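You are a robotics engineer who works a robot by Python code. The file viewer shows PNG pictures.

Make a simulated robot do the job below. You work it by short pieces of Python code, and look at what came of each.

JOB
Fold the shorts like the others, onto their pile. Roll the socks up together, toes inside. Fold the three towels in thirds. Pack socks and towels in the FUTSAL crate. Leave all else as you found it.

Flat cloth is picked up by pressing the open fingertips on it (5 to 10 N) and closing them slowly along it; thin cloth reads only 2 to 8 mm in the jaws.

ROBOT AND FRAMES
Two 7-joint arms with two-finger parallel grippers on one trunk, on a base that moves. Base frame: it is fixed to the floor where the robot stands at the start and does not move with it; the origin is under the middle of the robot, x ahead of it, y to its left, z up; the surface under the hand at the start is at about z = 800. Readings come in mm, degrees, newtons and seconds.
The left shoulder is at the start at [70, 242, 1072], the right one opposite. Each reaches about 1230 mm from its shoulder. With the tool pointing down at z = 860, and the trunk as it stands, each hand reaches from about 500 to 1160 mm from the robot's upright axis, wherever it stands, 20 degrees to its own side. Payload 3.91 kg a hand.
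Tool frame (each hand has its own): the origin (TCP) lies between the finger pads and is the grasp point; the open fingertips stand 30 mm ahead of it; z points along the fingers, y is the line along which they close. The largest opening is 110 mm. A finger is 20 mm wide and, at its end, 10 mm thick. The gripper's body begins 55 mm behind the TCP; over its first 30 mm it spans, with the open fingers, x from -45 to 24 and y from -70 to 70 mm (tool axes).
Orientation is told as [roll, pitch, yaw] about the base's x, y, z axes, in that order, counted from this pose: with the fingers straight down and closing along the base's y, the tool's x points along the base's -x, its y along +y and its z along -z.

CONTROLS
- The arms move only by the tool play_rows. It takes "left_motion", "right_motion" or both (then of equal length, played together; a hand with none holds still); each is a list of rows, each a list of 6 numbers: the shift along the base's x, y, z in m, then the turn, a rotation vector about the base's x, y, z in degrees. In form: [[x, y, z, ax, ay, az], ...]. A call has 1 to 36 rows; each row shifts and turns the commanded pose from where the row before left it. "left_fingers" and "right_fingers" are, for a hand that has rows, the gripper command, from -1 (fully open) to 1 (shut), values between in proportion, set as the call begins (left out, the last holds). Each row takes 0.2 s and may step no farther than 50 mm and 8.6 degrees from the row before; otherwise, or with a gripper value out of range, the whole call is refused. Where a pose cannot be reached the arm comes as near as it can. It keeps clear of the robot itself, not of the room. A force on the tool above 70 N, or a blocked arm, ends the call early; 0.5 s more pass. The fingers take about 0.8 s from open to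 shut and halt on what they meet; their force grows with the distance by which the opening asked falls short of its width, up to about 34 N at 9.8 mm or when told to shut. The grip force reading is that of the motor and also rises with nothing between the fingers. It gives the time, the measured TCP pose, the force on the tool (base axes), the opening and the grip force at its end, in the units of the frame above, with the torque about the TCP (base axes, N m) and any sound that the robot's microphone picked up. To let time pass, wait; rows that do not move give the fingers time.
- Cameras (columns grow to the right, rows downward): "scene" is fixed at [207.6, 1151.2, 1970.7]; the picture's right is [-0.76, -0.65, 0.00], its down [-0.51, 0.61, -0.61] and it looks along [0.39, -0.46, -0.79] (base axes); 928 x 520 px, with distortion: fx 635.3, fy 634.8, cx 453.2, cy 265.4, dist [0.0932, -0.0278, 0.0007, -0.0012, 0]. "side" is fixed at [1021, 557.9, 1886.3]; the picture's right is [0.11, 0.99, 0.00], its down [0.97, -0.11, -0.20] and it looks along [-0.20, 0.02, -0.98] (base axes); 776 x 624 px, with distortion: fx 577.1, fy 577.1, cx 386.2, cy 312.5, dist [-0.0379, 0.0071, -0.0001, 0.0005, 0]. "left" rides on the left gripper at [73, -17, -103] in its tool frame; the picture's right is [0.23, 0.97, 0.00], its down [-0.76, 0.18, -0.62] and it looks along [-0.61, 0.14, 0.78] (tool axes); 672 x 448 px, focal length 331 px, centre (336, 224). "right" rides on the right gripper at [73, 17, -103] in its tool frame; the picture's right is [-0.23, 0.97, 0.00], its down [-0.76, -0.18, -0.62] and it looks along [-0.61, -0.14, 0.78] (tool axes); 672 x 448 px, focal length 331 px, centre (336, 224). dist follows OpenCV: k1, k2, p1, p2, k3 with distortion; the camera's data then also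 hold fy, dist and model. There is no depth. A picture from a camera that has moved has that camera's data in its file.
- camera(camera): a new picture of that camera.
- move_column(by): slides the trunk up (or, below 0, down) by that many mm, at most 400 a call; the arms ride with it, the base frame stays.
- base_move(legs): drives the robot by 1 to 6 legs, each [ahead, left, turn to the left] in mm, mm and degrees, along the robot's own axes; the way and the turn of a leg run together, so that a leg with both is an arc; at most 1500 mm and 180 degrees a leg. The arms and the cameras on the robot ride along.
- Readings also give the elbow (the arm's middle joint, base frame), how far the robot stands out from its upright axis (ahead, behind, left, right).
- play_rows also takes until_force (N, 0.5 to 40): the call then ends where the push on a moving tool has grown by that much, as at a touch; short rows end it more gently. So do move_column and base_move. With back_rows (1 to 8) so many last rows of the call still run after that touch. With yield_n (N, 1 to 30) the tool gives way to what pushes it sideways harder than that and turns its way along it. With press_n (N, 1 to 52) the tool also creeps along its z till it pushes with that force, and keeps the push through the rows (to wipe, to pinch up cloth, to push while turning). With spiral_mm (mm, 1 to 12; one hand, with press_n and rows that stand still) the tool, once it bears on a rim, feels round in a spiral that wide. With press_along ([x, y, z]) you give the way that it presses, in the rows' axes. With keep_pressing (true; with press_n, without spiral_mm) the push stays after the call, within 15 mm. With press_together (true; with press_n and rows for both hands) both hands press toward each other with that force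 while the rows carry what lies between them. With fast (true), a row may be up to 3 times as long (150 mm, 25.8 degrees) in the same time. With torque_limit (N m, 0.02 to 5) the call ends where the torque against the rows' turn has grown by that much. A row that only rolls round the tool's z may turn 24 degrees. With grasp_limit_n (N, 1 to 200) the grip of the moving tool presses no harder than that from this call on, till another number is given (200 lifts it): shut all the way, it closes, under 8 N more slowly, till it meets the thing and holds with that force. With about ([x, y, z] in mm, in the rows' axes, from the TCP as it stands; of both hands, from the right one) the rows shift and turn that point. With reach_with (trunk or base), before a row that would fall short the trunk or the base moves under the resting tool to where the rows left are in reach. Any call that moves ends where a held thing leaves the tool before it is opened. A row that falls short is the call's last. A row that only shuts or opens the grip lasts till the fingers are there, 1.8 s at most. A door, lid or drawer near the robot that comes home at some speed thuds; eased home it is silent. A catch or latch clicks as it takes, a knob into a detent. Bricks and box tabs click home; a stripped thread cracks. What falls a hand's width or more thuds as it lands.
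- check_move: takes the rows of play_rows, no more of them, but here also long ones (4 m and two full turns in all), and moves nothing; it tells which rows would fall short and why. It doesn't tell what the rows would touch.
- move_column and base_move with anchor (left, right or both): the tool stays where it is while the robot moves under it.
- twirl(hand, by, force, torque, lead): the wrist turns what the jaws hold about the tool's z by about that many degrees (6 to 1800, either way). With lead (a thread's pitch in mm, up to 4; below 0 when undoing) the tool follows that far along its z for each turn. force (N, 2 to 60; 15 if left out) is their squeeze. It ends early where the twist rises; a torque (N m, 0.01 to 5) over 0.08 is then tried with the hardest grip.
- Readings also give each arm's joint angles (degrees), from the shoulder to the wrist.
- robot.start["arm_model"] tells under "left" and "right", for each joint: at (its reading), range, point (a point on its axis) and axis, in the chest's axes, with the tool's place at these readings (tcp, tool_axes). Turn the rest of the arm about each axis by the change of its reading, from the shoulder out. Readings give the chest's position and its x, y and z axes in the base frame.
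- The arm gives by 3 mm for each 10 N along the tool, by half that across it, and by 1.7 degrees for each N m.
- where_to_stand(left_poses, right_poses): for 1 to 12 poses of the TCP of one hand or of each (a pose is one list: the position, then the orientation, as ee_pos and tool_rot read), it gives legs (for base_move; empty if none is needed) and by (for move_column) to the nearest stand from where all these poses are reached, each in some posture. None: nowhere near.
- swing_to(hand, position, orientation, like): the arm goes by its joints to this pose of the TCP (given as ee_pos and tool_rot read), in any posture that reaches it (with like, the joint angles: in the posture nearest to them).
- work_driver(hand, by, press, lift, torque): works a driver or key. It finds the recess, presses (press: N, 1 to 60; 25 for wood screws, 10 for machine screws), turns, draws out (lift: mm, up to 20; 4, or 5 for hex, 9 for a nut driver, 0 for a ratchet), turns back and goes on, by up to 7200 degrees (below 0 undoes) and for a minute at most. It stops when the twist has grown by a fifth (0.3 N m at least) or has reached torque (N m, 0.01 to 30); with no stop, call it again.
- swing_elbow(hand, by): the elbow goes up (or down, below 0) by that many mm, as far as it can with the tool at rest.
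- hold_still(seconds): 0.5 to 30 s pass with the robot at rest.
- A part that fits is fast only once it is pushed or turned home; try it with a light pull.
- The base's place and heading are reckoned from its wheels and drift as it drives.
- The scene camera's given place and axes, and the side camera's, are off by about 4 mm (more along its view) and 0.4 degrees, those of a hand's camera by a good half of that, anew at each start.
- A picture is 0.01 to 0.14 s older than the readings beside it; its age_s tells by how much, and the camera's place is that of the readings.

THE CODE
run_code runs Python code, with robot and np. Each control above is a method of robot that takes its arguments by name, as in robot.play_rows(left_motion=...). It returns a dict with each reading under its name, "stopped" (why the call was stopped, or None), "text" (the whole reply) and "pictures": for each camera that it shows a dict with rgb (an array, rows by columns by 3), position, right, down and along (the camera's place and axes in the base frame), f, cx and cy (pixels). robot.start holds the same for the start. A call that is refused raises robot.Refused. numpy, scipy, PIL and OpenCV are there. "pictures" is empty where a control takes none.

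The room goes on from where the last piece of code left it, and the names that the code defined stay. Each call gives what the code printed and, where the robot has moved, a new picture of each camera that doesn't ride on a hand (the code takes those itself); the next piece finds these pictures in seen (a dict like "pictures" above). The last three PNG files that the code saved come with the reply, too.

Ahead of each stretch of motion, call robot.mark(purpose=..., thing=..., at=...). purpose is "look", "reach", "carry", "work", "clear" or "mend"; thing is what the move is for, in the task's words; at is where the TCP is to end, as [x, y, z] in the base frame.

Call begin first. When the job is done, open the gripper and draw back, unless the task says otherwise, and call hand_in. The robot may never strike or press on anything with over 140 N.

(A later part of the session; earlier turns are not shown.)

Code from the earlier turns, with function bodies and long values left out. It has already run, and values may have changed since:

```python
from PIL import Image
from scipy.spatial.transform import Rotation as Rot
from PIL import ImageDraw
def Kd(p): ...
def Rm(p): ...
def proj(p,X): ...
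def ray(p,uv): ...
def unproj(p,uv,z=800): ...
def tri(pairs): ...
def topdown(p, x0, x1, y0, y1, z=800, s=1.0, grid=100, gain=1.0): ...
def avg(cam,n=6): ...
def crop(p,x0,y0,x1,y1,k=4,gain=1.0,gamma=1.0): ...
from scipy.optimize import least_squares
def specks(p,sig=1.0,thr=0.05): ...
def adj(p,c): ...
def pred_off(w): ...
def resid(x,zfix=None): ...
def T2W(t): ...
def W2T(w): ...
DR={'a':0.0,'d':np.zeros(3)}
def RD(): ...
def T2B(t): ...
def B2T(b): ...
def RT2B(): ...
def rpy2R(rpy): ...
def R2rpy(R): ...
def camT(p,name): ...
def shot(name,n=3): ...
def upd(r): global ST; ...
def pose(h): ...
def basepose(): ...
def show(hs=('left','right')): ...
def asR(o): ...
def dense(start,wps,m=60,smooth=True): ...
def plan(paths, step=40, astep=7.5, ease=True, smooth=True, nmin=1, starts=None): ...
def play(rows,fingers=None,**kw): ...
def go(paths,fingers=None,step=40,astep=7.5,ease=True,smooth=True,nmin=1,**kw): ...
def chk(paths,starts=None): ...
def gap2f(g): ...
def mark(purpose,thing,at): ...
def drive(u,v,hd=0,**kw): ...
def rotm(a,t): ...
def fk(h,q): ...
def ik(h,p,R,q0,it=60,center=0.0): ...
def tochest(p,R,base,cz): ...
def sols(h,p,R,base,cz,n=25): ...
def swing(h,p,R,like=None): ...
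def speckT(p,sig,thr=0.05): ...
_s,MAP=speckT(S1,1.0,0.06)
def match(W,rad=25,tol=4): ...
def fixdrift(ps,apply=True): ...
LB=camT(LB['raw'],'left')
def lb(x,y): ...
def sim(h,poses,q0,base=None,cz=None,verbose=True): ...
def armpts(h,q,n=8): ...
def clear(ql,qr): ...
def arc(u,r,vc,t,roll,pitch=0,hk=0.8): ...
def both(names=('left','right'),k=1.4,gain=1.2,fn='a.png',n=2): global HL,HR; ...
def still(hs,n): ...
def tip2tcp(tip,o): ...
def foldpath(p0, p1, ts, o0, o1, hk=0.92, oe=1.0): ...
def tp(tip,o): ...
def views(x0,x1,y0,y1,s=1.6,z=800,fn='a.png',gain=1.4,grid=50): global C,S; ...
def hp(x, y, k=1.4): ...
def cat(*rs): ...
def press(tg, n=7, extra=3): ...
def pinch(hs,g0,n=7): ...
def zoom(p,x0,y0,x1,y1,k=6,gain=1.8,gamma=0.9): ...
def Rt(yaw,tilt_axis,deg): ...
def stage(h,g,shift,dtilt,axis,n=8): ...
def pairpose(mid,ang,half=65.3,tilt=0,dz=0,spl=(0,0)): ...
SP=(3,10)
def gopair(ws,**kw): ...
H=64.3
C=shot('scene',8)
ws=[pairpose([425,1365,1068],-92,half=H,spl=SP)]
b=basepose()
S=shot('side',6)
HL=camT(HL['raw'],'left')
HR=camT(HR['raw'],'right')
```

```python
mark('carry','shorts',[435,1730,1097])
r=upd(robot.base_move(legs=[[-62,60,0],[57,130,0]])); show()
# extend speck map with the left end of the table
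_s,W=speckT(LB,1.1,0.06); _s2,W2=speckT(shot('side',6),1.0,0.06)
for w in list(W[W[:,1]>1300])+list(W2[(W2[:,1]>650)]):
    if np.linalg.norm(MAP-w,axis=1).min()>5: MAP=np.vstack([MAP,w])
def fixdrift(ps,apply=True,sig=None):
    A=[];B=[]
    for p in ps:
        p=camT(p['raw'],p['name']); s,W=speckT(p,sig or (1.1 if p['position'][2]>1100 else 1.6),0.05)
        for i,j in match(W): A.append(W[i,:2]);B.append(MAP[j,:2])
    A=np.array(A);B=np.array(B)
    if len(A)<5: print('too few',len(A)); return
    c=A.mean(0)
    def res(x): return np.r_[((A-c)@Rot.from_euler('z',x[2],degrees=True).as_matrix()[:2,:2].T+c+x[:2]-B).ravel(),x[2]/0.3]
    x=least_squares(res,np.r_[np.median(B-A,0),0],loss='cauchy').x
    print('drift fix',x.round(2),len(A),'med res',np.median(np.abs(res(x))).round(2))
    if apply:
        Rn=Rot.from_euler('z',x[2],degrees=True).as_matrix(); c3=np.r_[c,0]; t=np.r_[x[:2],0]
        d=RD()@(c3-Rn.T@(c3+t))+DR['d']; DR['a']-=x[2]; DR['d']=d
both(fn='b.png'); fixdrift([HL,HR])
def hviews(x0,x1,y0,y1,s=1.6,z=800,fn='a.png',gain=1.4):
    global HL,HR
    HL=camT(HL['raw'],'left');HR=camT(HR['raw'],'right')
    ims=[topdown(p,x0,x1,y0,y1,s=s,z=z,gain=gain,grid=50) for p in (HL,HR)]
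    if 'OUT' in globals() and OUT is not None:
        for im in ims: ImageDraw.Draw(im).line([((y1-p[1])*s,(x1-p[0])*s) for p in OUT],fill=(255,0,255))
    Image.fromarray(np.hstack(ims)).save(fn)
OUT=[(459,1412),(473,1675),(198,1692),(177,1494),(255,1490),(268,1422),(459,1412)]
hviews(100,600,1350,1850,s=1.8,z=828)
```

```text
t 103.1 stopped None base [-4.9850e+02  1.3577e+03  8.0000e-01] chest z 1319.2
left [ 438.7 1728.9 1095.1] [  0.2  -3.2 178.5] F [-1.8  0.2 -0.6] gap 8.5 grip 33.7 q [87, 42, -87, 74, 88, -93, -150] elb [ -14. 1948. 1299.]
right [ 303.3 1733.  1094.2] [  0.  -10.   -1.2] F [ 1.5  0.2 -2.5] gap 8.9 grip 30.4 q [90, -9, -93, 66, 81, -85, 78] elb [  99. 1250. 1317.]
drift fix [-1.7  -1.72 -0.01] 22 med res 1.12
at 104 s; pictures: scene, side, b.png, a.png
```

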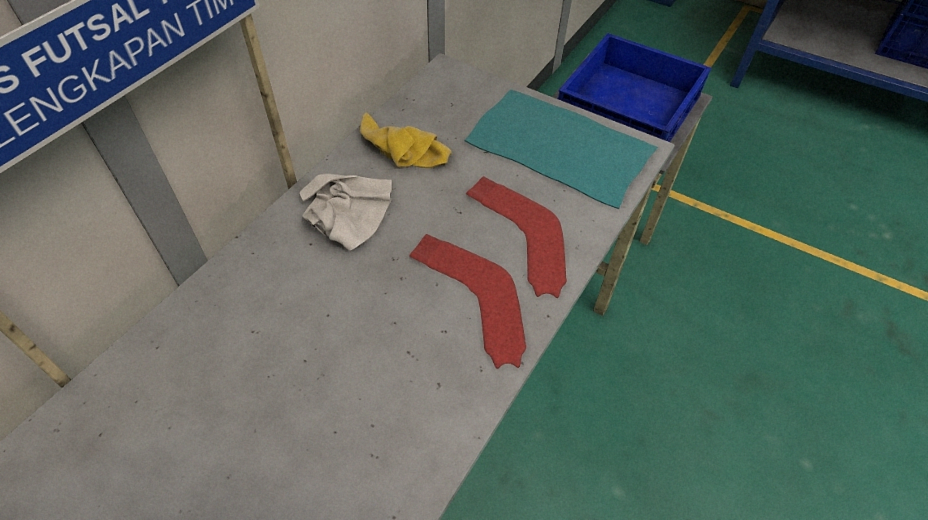

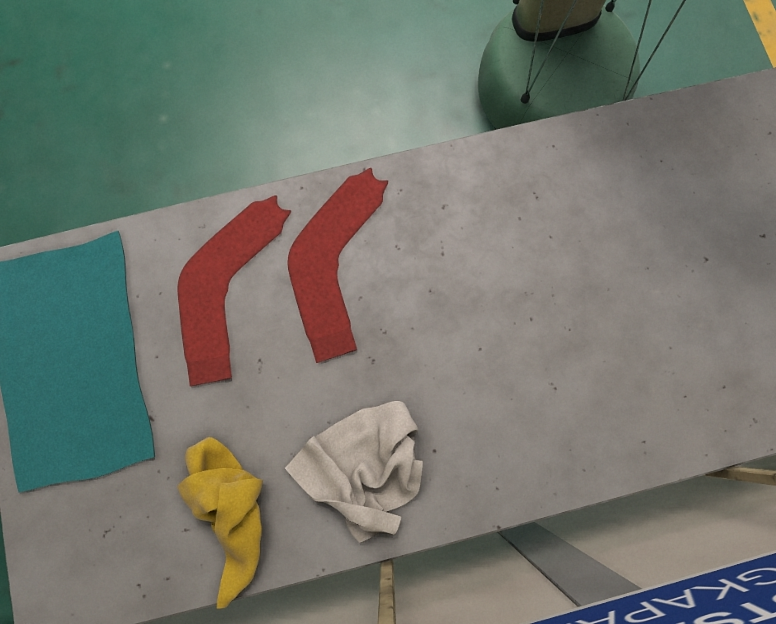

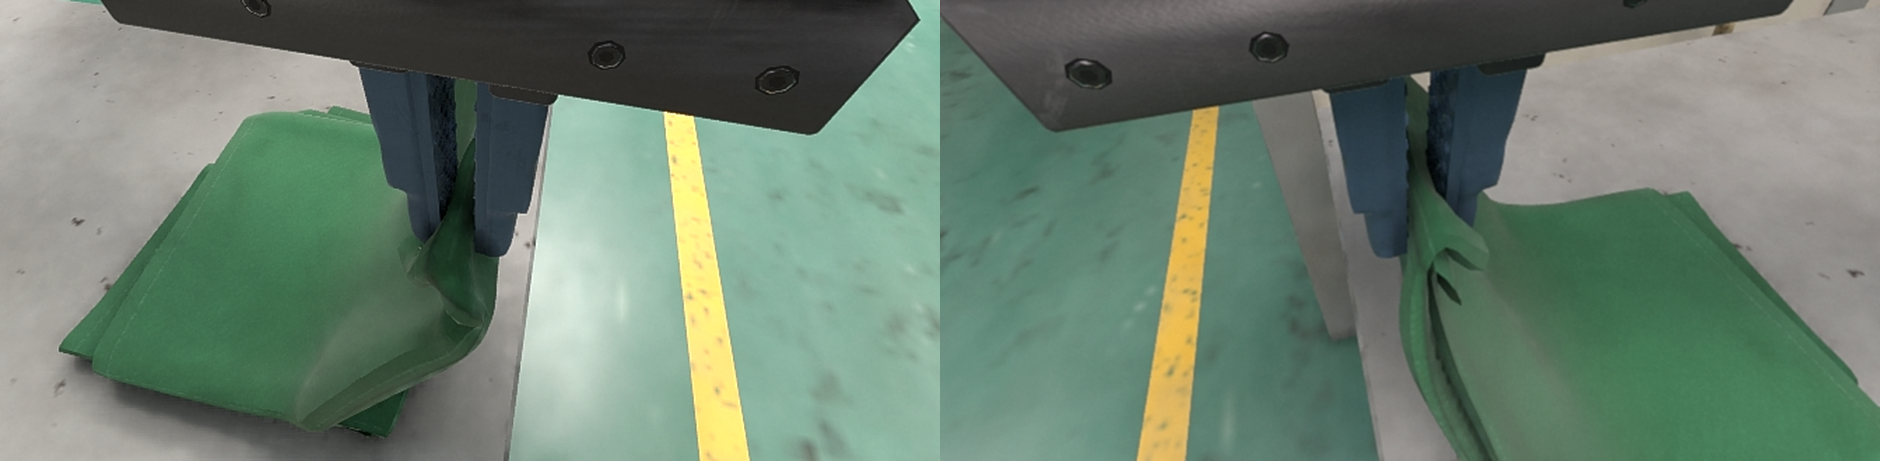

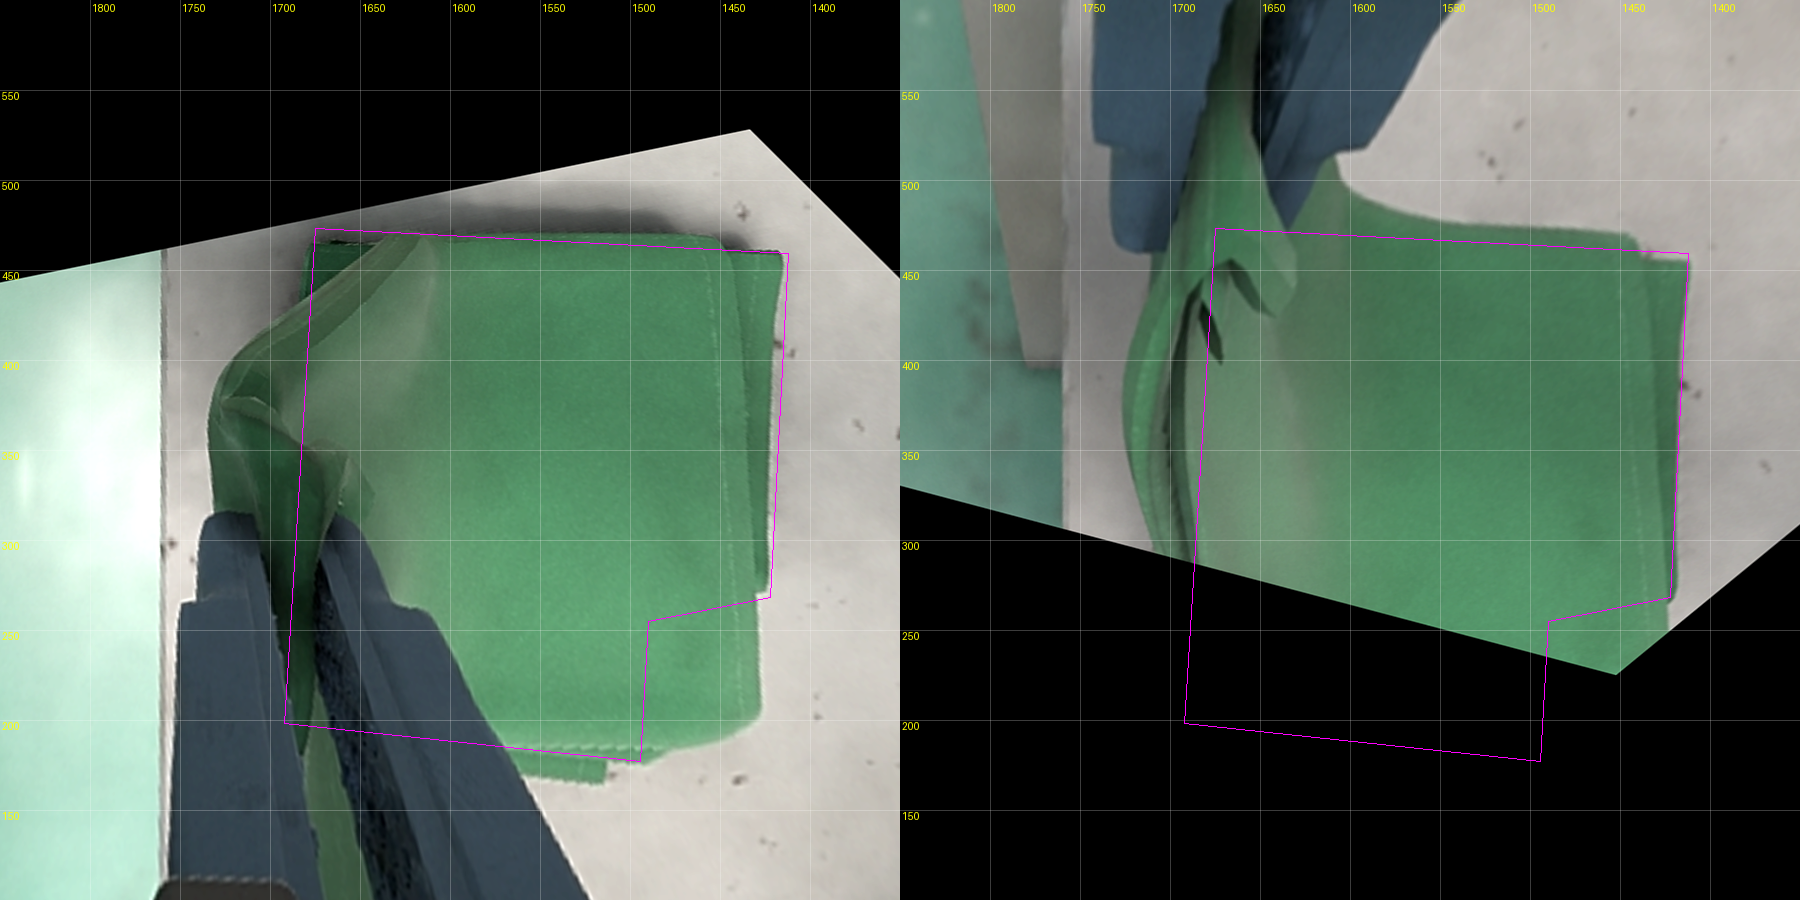

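```python
ws=[pairpose(m,a,half=H,spl=SP) for m,a in (([325,1750,1068],-100),([312,1785,1068],-100),([345,1798,1066],-93),([378,1795,1062],-88))]
r=chk({'left':[w[0] for w in ws],'right':[w[1] for w in ws]})
if 'every row' in r['text']:
    mark('carry','shorts onto their pile',ws[-1][0][0])
    gopair(ws,step=22); show()
    both(fn='b.png'); hviews(100,600,1350,1850,s=1.8,z=828)
```

```text
every row is in reach
t 107.6 stopped None base [-5.0040e+02  1.3561e+03  8.0000e-01] chest z 1319.8
left [ 441.5 1795.9 1093.4] [-1.000e-01 -2.800e+00 -1.781e+02] F [-1.7 -0.3 -0.4] gap 8.5 grip 34.6 q [106, 42, -122, 71, 109, -77, -156] elb [ -24. 1943. 1419.]
right [ 306.5 1791.  1092.6] [ -0.2 -10.1   2. ] F [ 1.4  0.2 -1.4] gap 8.9 grip 30.8 q [89, -17, -93, 55, 81, -84, 72] elb [  75. 1317. 1313.]
at 108 s; pictures: scene, side, b.png, a.png
```

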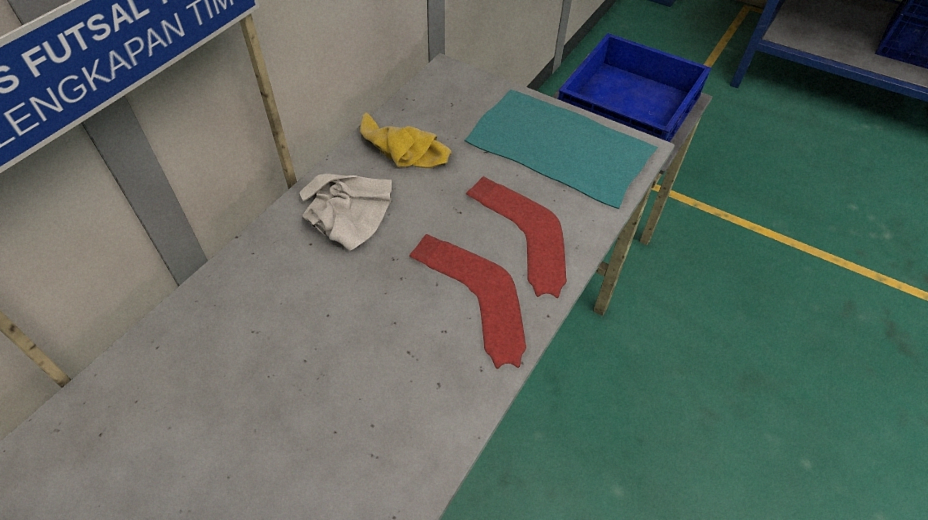

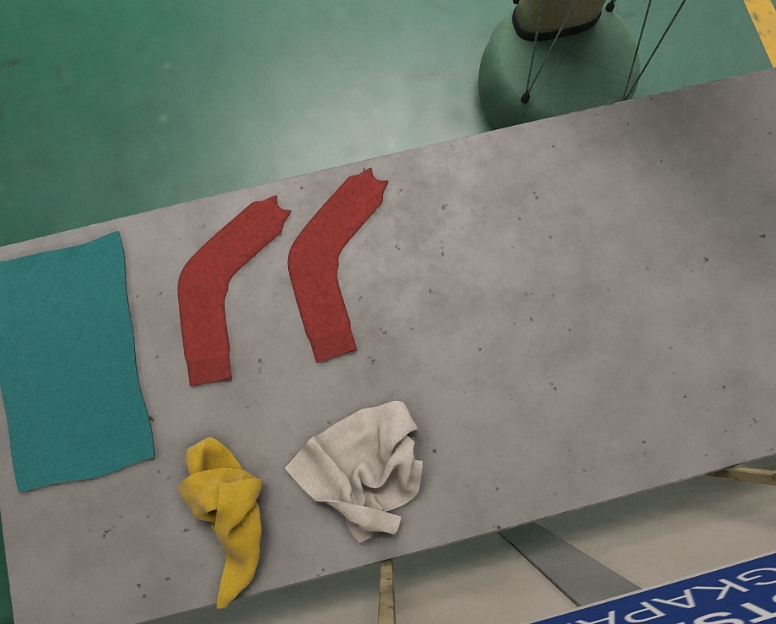

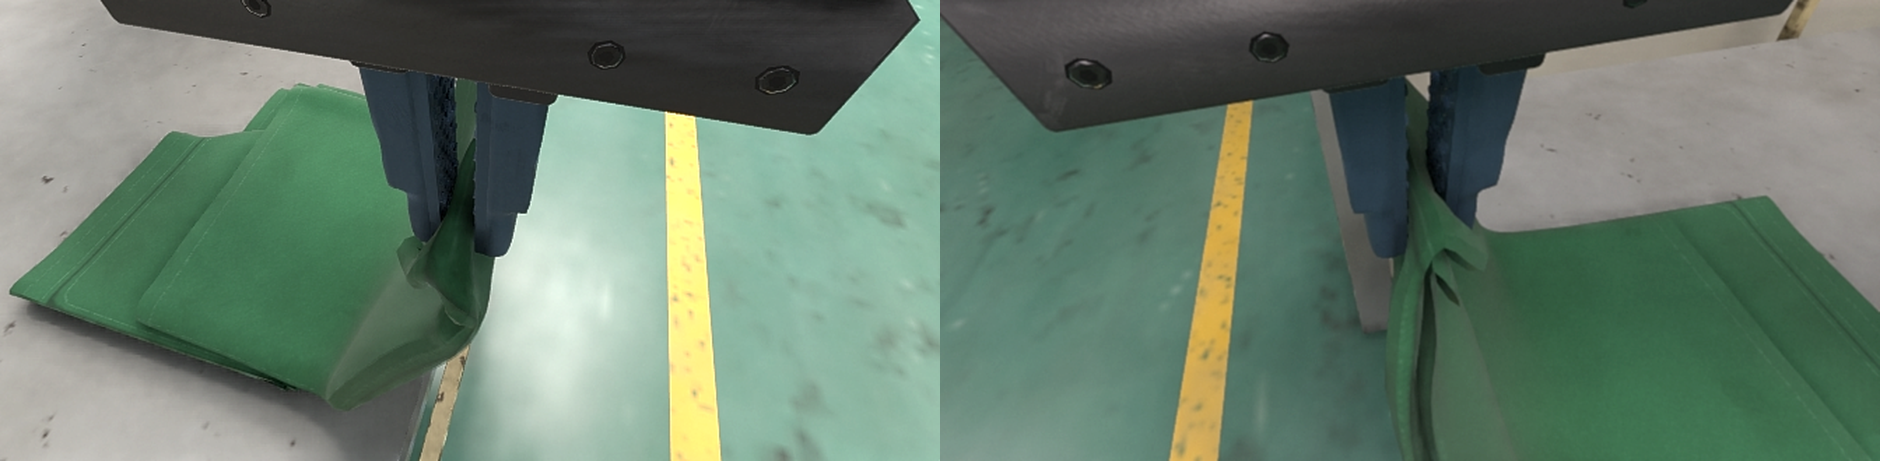

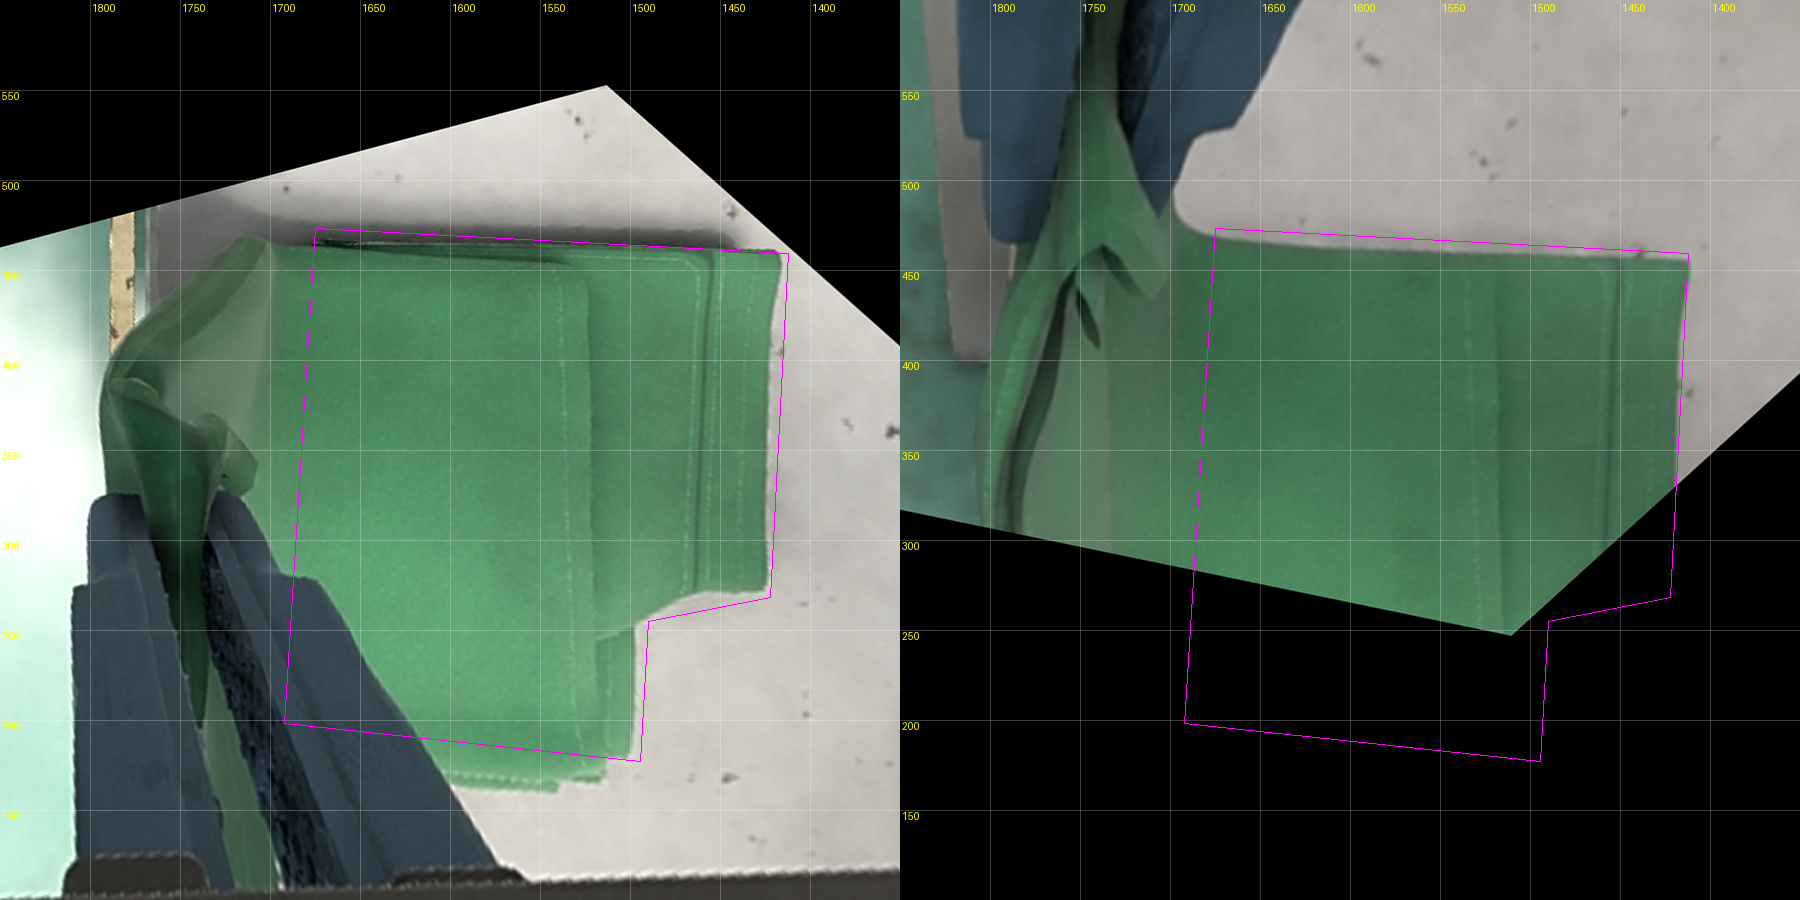

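```python
ws=[pairpose(m,-89.5,half=H,spl=s) for m,s in (([377,1745,1075],SP),([379,1700,1072],SP),([380,1650,1030],SP),([381,1580,955],(2,8)),([382,1525,890],(1,7)),([382,1500,854],(1,6)))]
r=chk({'left':[w[0] for w in ws],'right':[w[1] for w in ws]})
if 'every row' in r['text']:
    mark('work','shorts, fold waist over legs',ws[-1][0][0])
    gopair(ws,step=24); show()
    both(fn='b.png',k=1.4); hviews(100,600,1350,1850,s=1.8,z=838)
```

```text
every row is in reach
t 112.9 stopped None base [-5.004e+02  1.356e+03  7.000e-01] chest z 1319.0
left [ 447.8 1497.3  884.4] [-1.000e-01 -1.200e+00 -1.793e+02] F [-0.6  0.1 -0.1] gap 8.5 grip 34.8 q [92, 20, -122, 67, 105, -62, -138] elb [  82. 1765. 1314.]
right [ 315.5 1495.6  884.7] [ 0.1 -5.8  0.4] F [ 0.6  1.2 -0.6] gap 8.9 grip 30.6 q [79, 12, -100, 81, 74, -74, 73] elb [  97. 1045. 1208.]
at 113 s; pictures: scene, side, b.png, a.png
```

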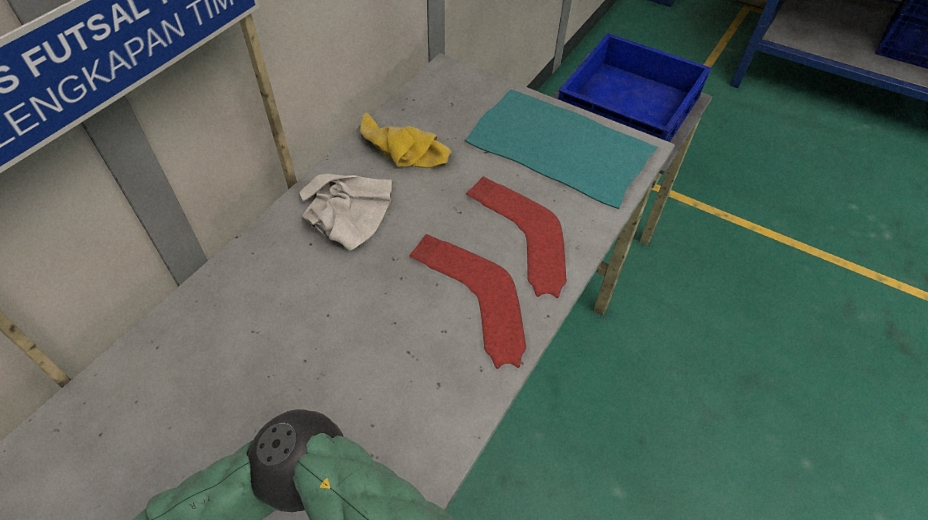

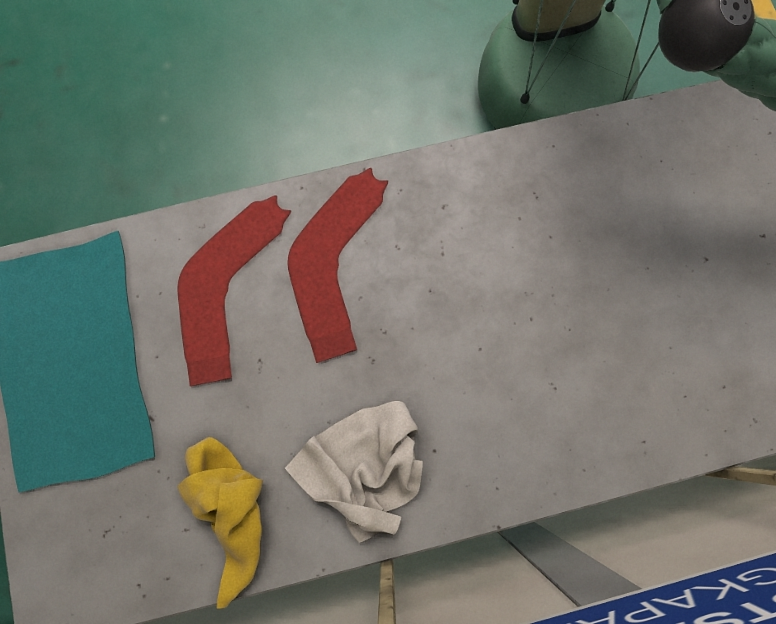

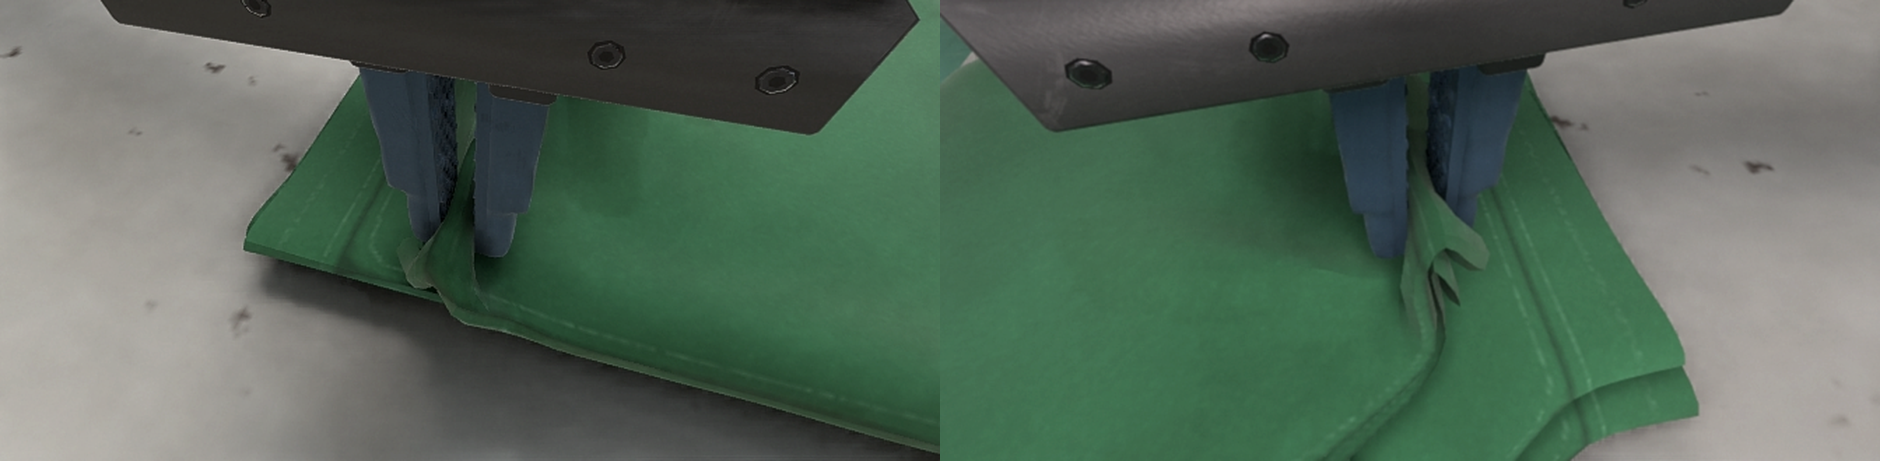

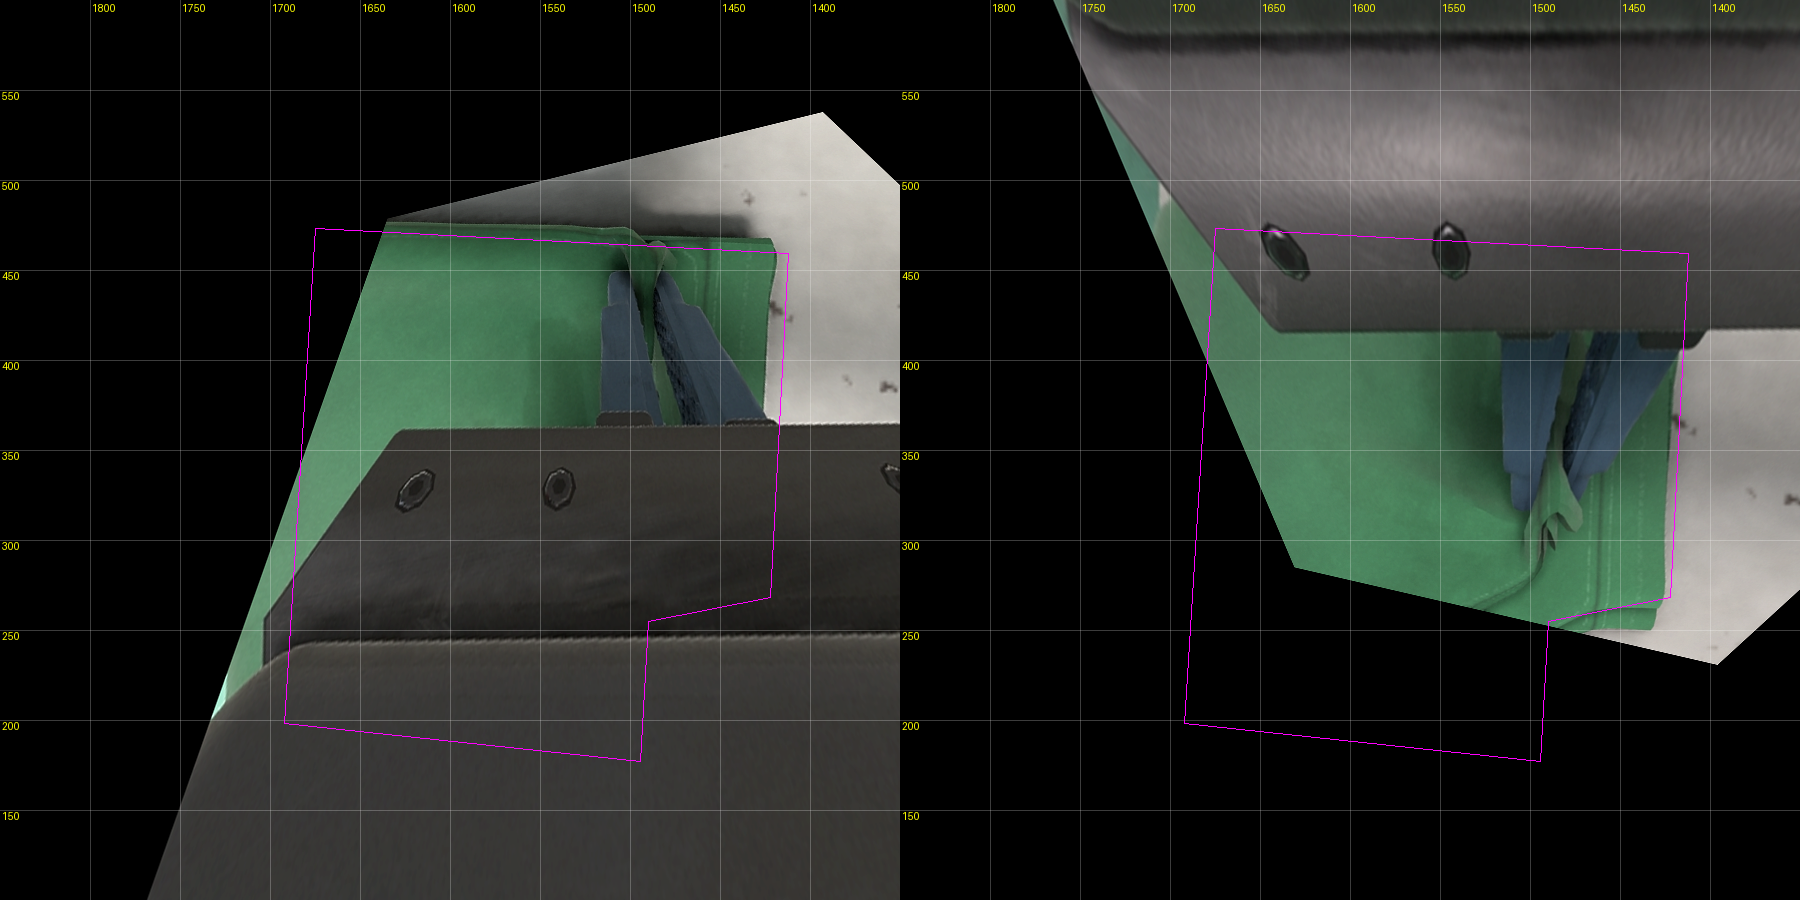

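```python
show()
ws=[pairpose([382,1488,852],-89.5,half=H,spl=(1,6))]
mark('clear','shorts',[447,1470,960])
rows=cat(still(('left','right'),1),plan({'left':[w[0] for w in ws],'right':[w[1] for w in ws]},step=6,ease=False),still(('left','right'),1))
play(rows,{'left':gap2f(70),'right':gap2f(70)})
go({'left':[([455,1478,930],[0,-2,-179.5]),([475,1475,975],[0,0,-175])],'right':[([305,1476,930],[0,-5,0]),([240,1470,975],[0,-3,0])]},step=30); show()
both(fn='b.png'); hviews(100,600,1350,1850,s=1.8,z=838)
```

```text
t 112.9 stopped None base [-5.004e+02  1.356e+03  7.000e-01] chest z 1319.0
left [ 447.8 1497.3  884.4] [-1.000e-01 -1.200e+00 -1.793e+02] F [-0.6  0.1 -0.1] gap 8.5 grip 34.8 q [92, 20, -122, 67, 105, -62, -138] elb [  82. 1765. 1314.]
right [ 315.5 1495.6  884.7] [ 0.1 -5.8  0.4] F [ 0.6  1.2 -0.6] gap 8.9 grip 30.6 q [79, 12, -100, 81, 74, -74, 73] elb [  97. 1045. 1208.]
t 117.5 stopped None base [-5.004e+02  1.356e+03  7.000e-01] chest z 1319.4
left [ 474.3 1475.5  975.7] [   0.3   -0.  -175.1] F [ 0.2 -0.1  0.1] gap 69.6 grip 0.0 q [97, 19, -121, 66, 108, -66, -134] elb [  85. 1752. 1361.]
right [ 239.6 1469.8  975.2] [ 0.2 -3.2 -0.3] F [ 0.2  0.4 -0.2] gap 69.6 grip 0.1 q [83, 18, -97, 97, 79, -81, 81] elb [  94.  988. 1253.]
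at 118 s; pictures: scene, side, b.png, a.png
```

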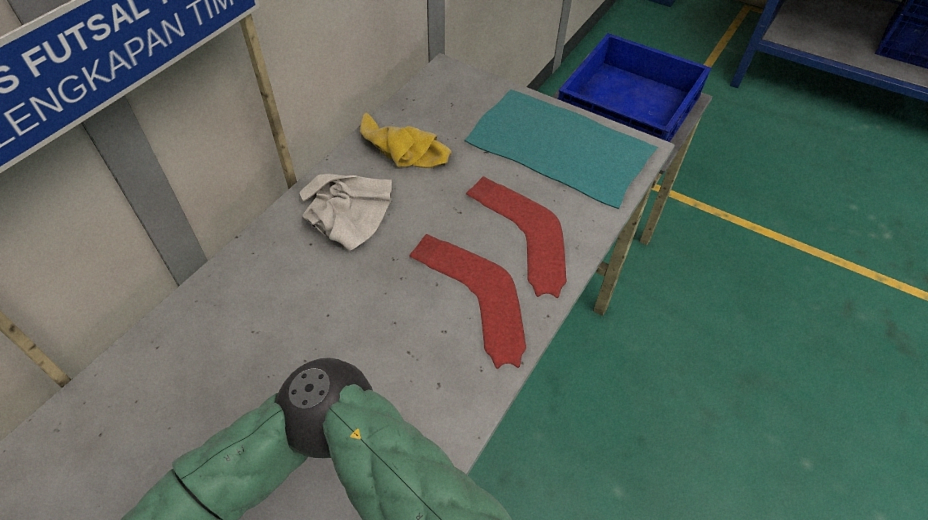

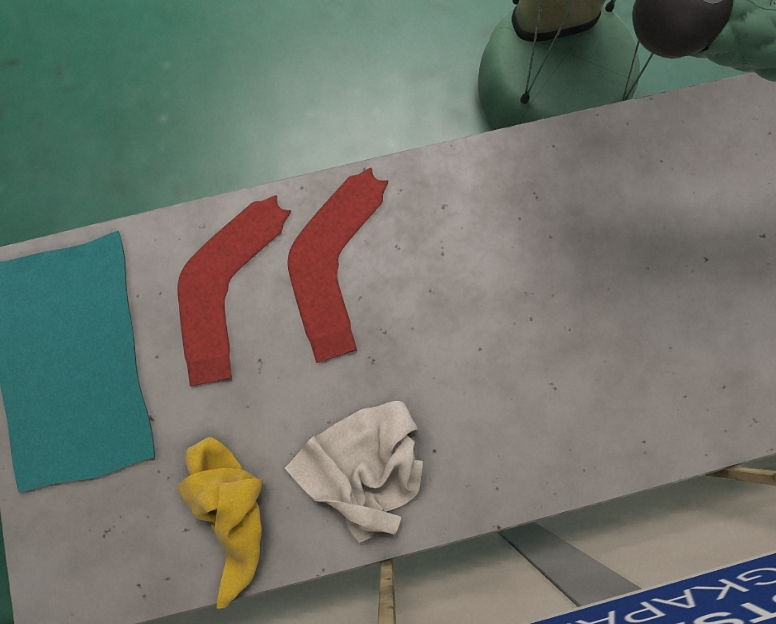

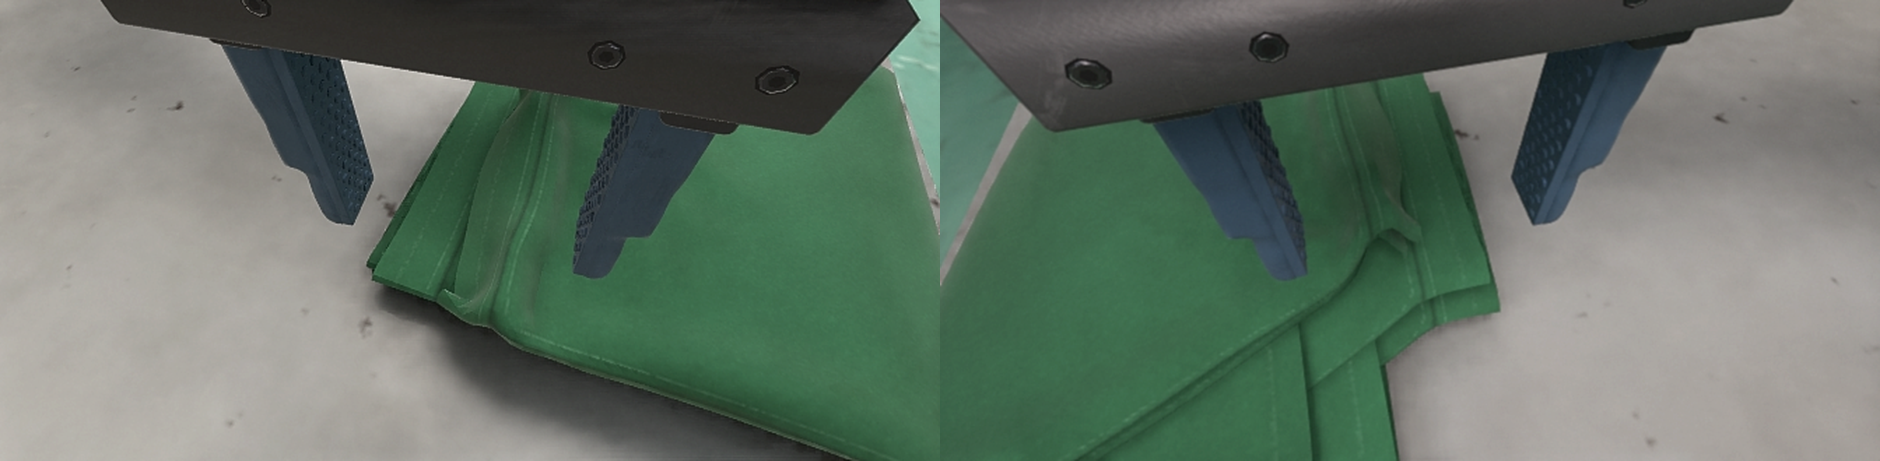

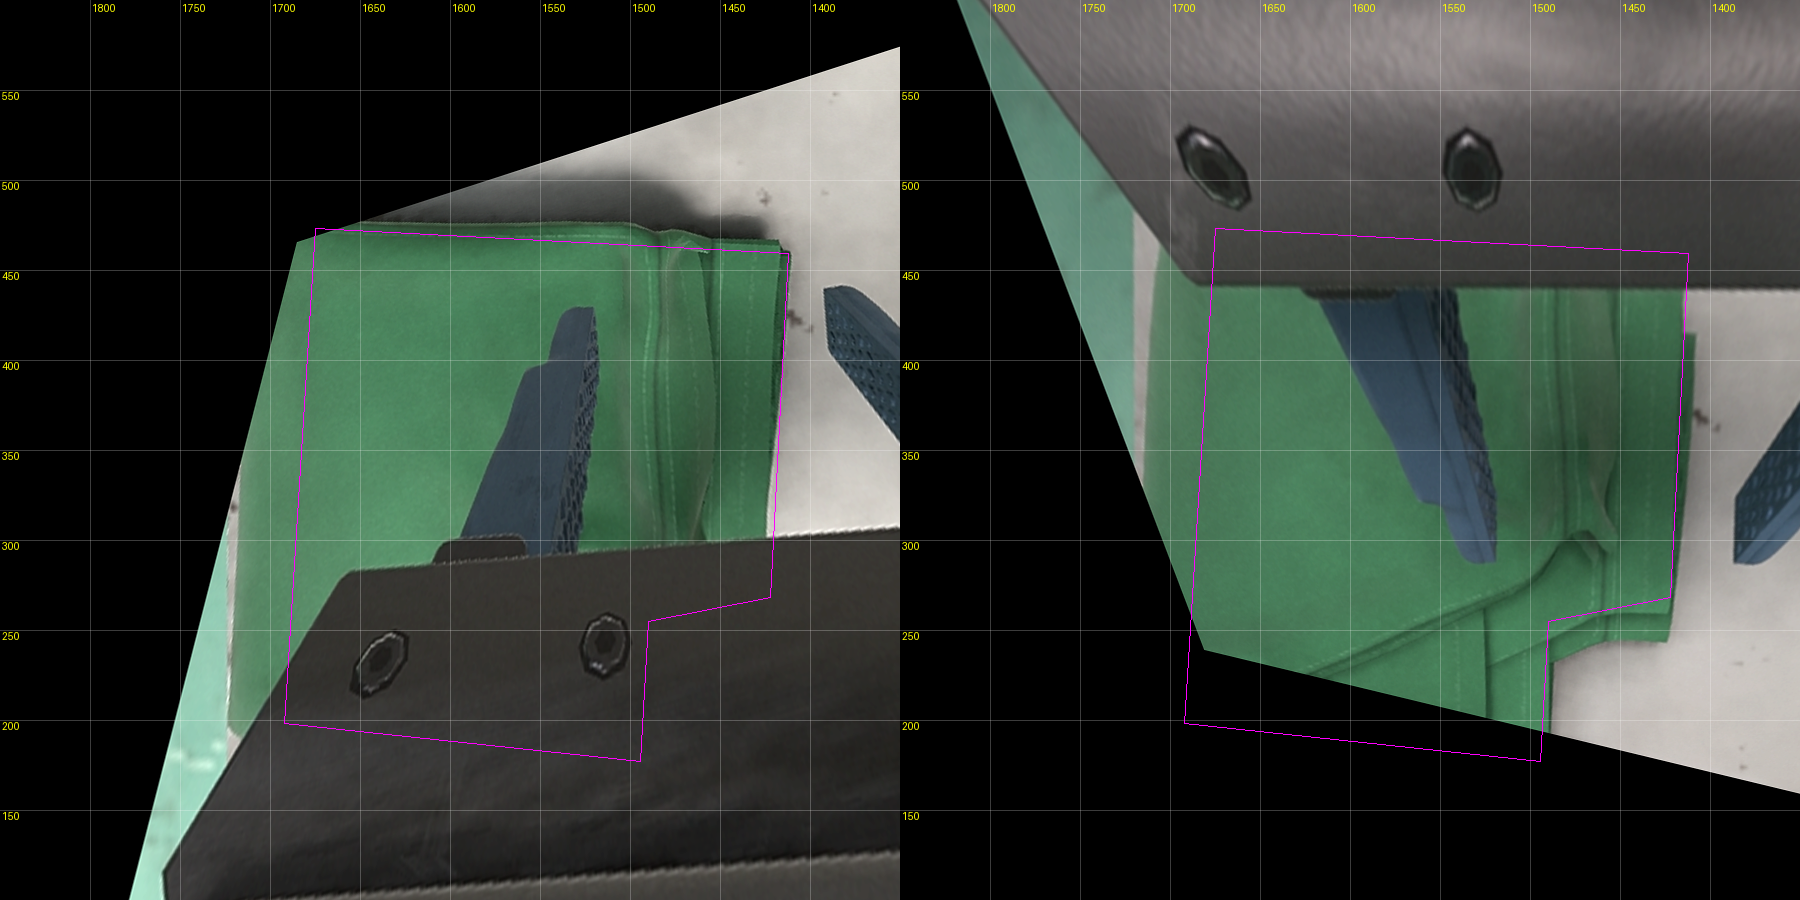

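```python
mark('work','shorts, smooth the waistband',[445,1468,864])
go({'left':[([448,1486,915],[0,0,-179]),([445,1485,888],[0,0,-179])],'right':[([305,1486,915],[0,-4,0]),([315,1485,888],[0,-4,0])]},{'left':gap2f(5),'right':gap2f(5)},step=25)
go({'left':[([445,1476,873],None),([445,1468,866],None)],'right':[([315,1476,873],None),([315,1468,866],None)]},step=8,ease=False)
play(still(('left','right'),4),press_n=5); show()
mark('clear','shorts',[300,1600,1080])
go({'left':[([447,1468,910],None),([400,1560,1020],[0,0,-140]),([200,1640,1100],[0,0,-60]),([120,1640,1120],[0,0,-10])],
    'right':[([312,1468,910],None),([220,1400,1000],[0,0,0]),([160,1280,1060],[0,0,0]),([150,1230,1080],[0,0,0])]},{'left':gap2f(70),'right':gap2f(70)},step=45,astep=8.3); show()
both(fn='b.png'); hviews(100,600,1350,1850,s=1.8,z=836)
```

```text
t 121.9 stopped None base [-5.004e+02  1.356e+03  7.000e-01] chest z 1324.6
left [ 445.7 1468.8  869. ] [  -0.2    0.  -178.7] F [1.3 2.4 5. ] gap 4.1 grip 0.8 q [90, 18, -123, 66, 104, -60, -135] elb [  89. 1742. 1307.]
right [ 315.2 1468.6  870.1] [-0.1 -3.9  0.1] F [0.2 3.3 5. ] gap 4.1 grip 0.0 q [77, 14, -100, 81, 75, -74, 71] elb [  92. 1027. 1202.]
t 127.1 stopped None base [-5.004e+02  1.356e+03  7.000e-01] chest z 1324.0
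left [ 119.2 1639.2 1117.9] [ -0.    0.1 -10.1] F [ 0.   0.  -0.2] gap 69.9 grip 0.1 q [116, 58, -122, 126, 95, -74, 52] elb [-150. 2047. 1444.]
right [ 150.5 1229.8 1077.6] [-0.2  0.   0.1] F [ 0.4  0.9 -0.4] gap 70.3 grip 0.0 q [89, 46, -94, 121, 86, -86, 75] elb [ -23.  758. 1313.]
at 127 s; pictures: scene, side, b.png, a.png
```

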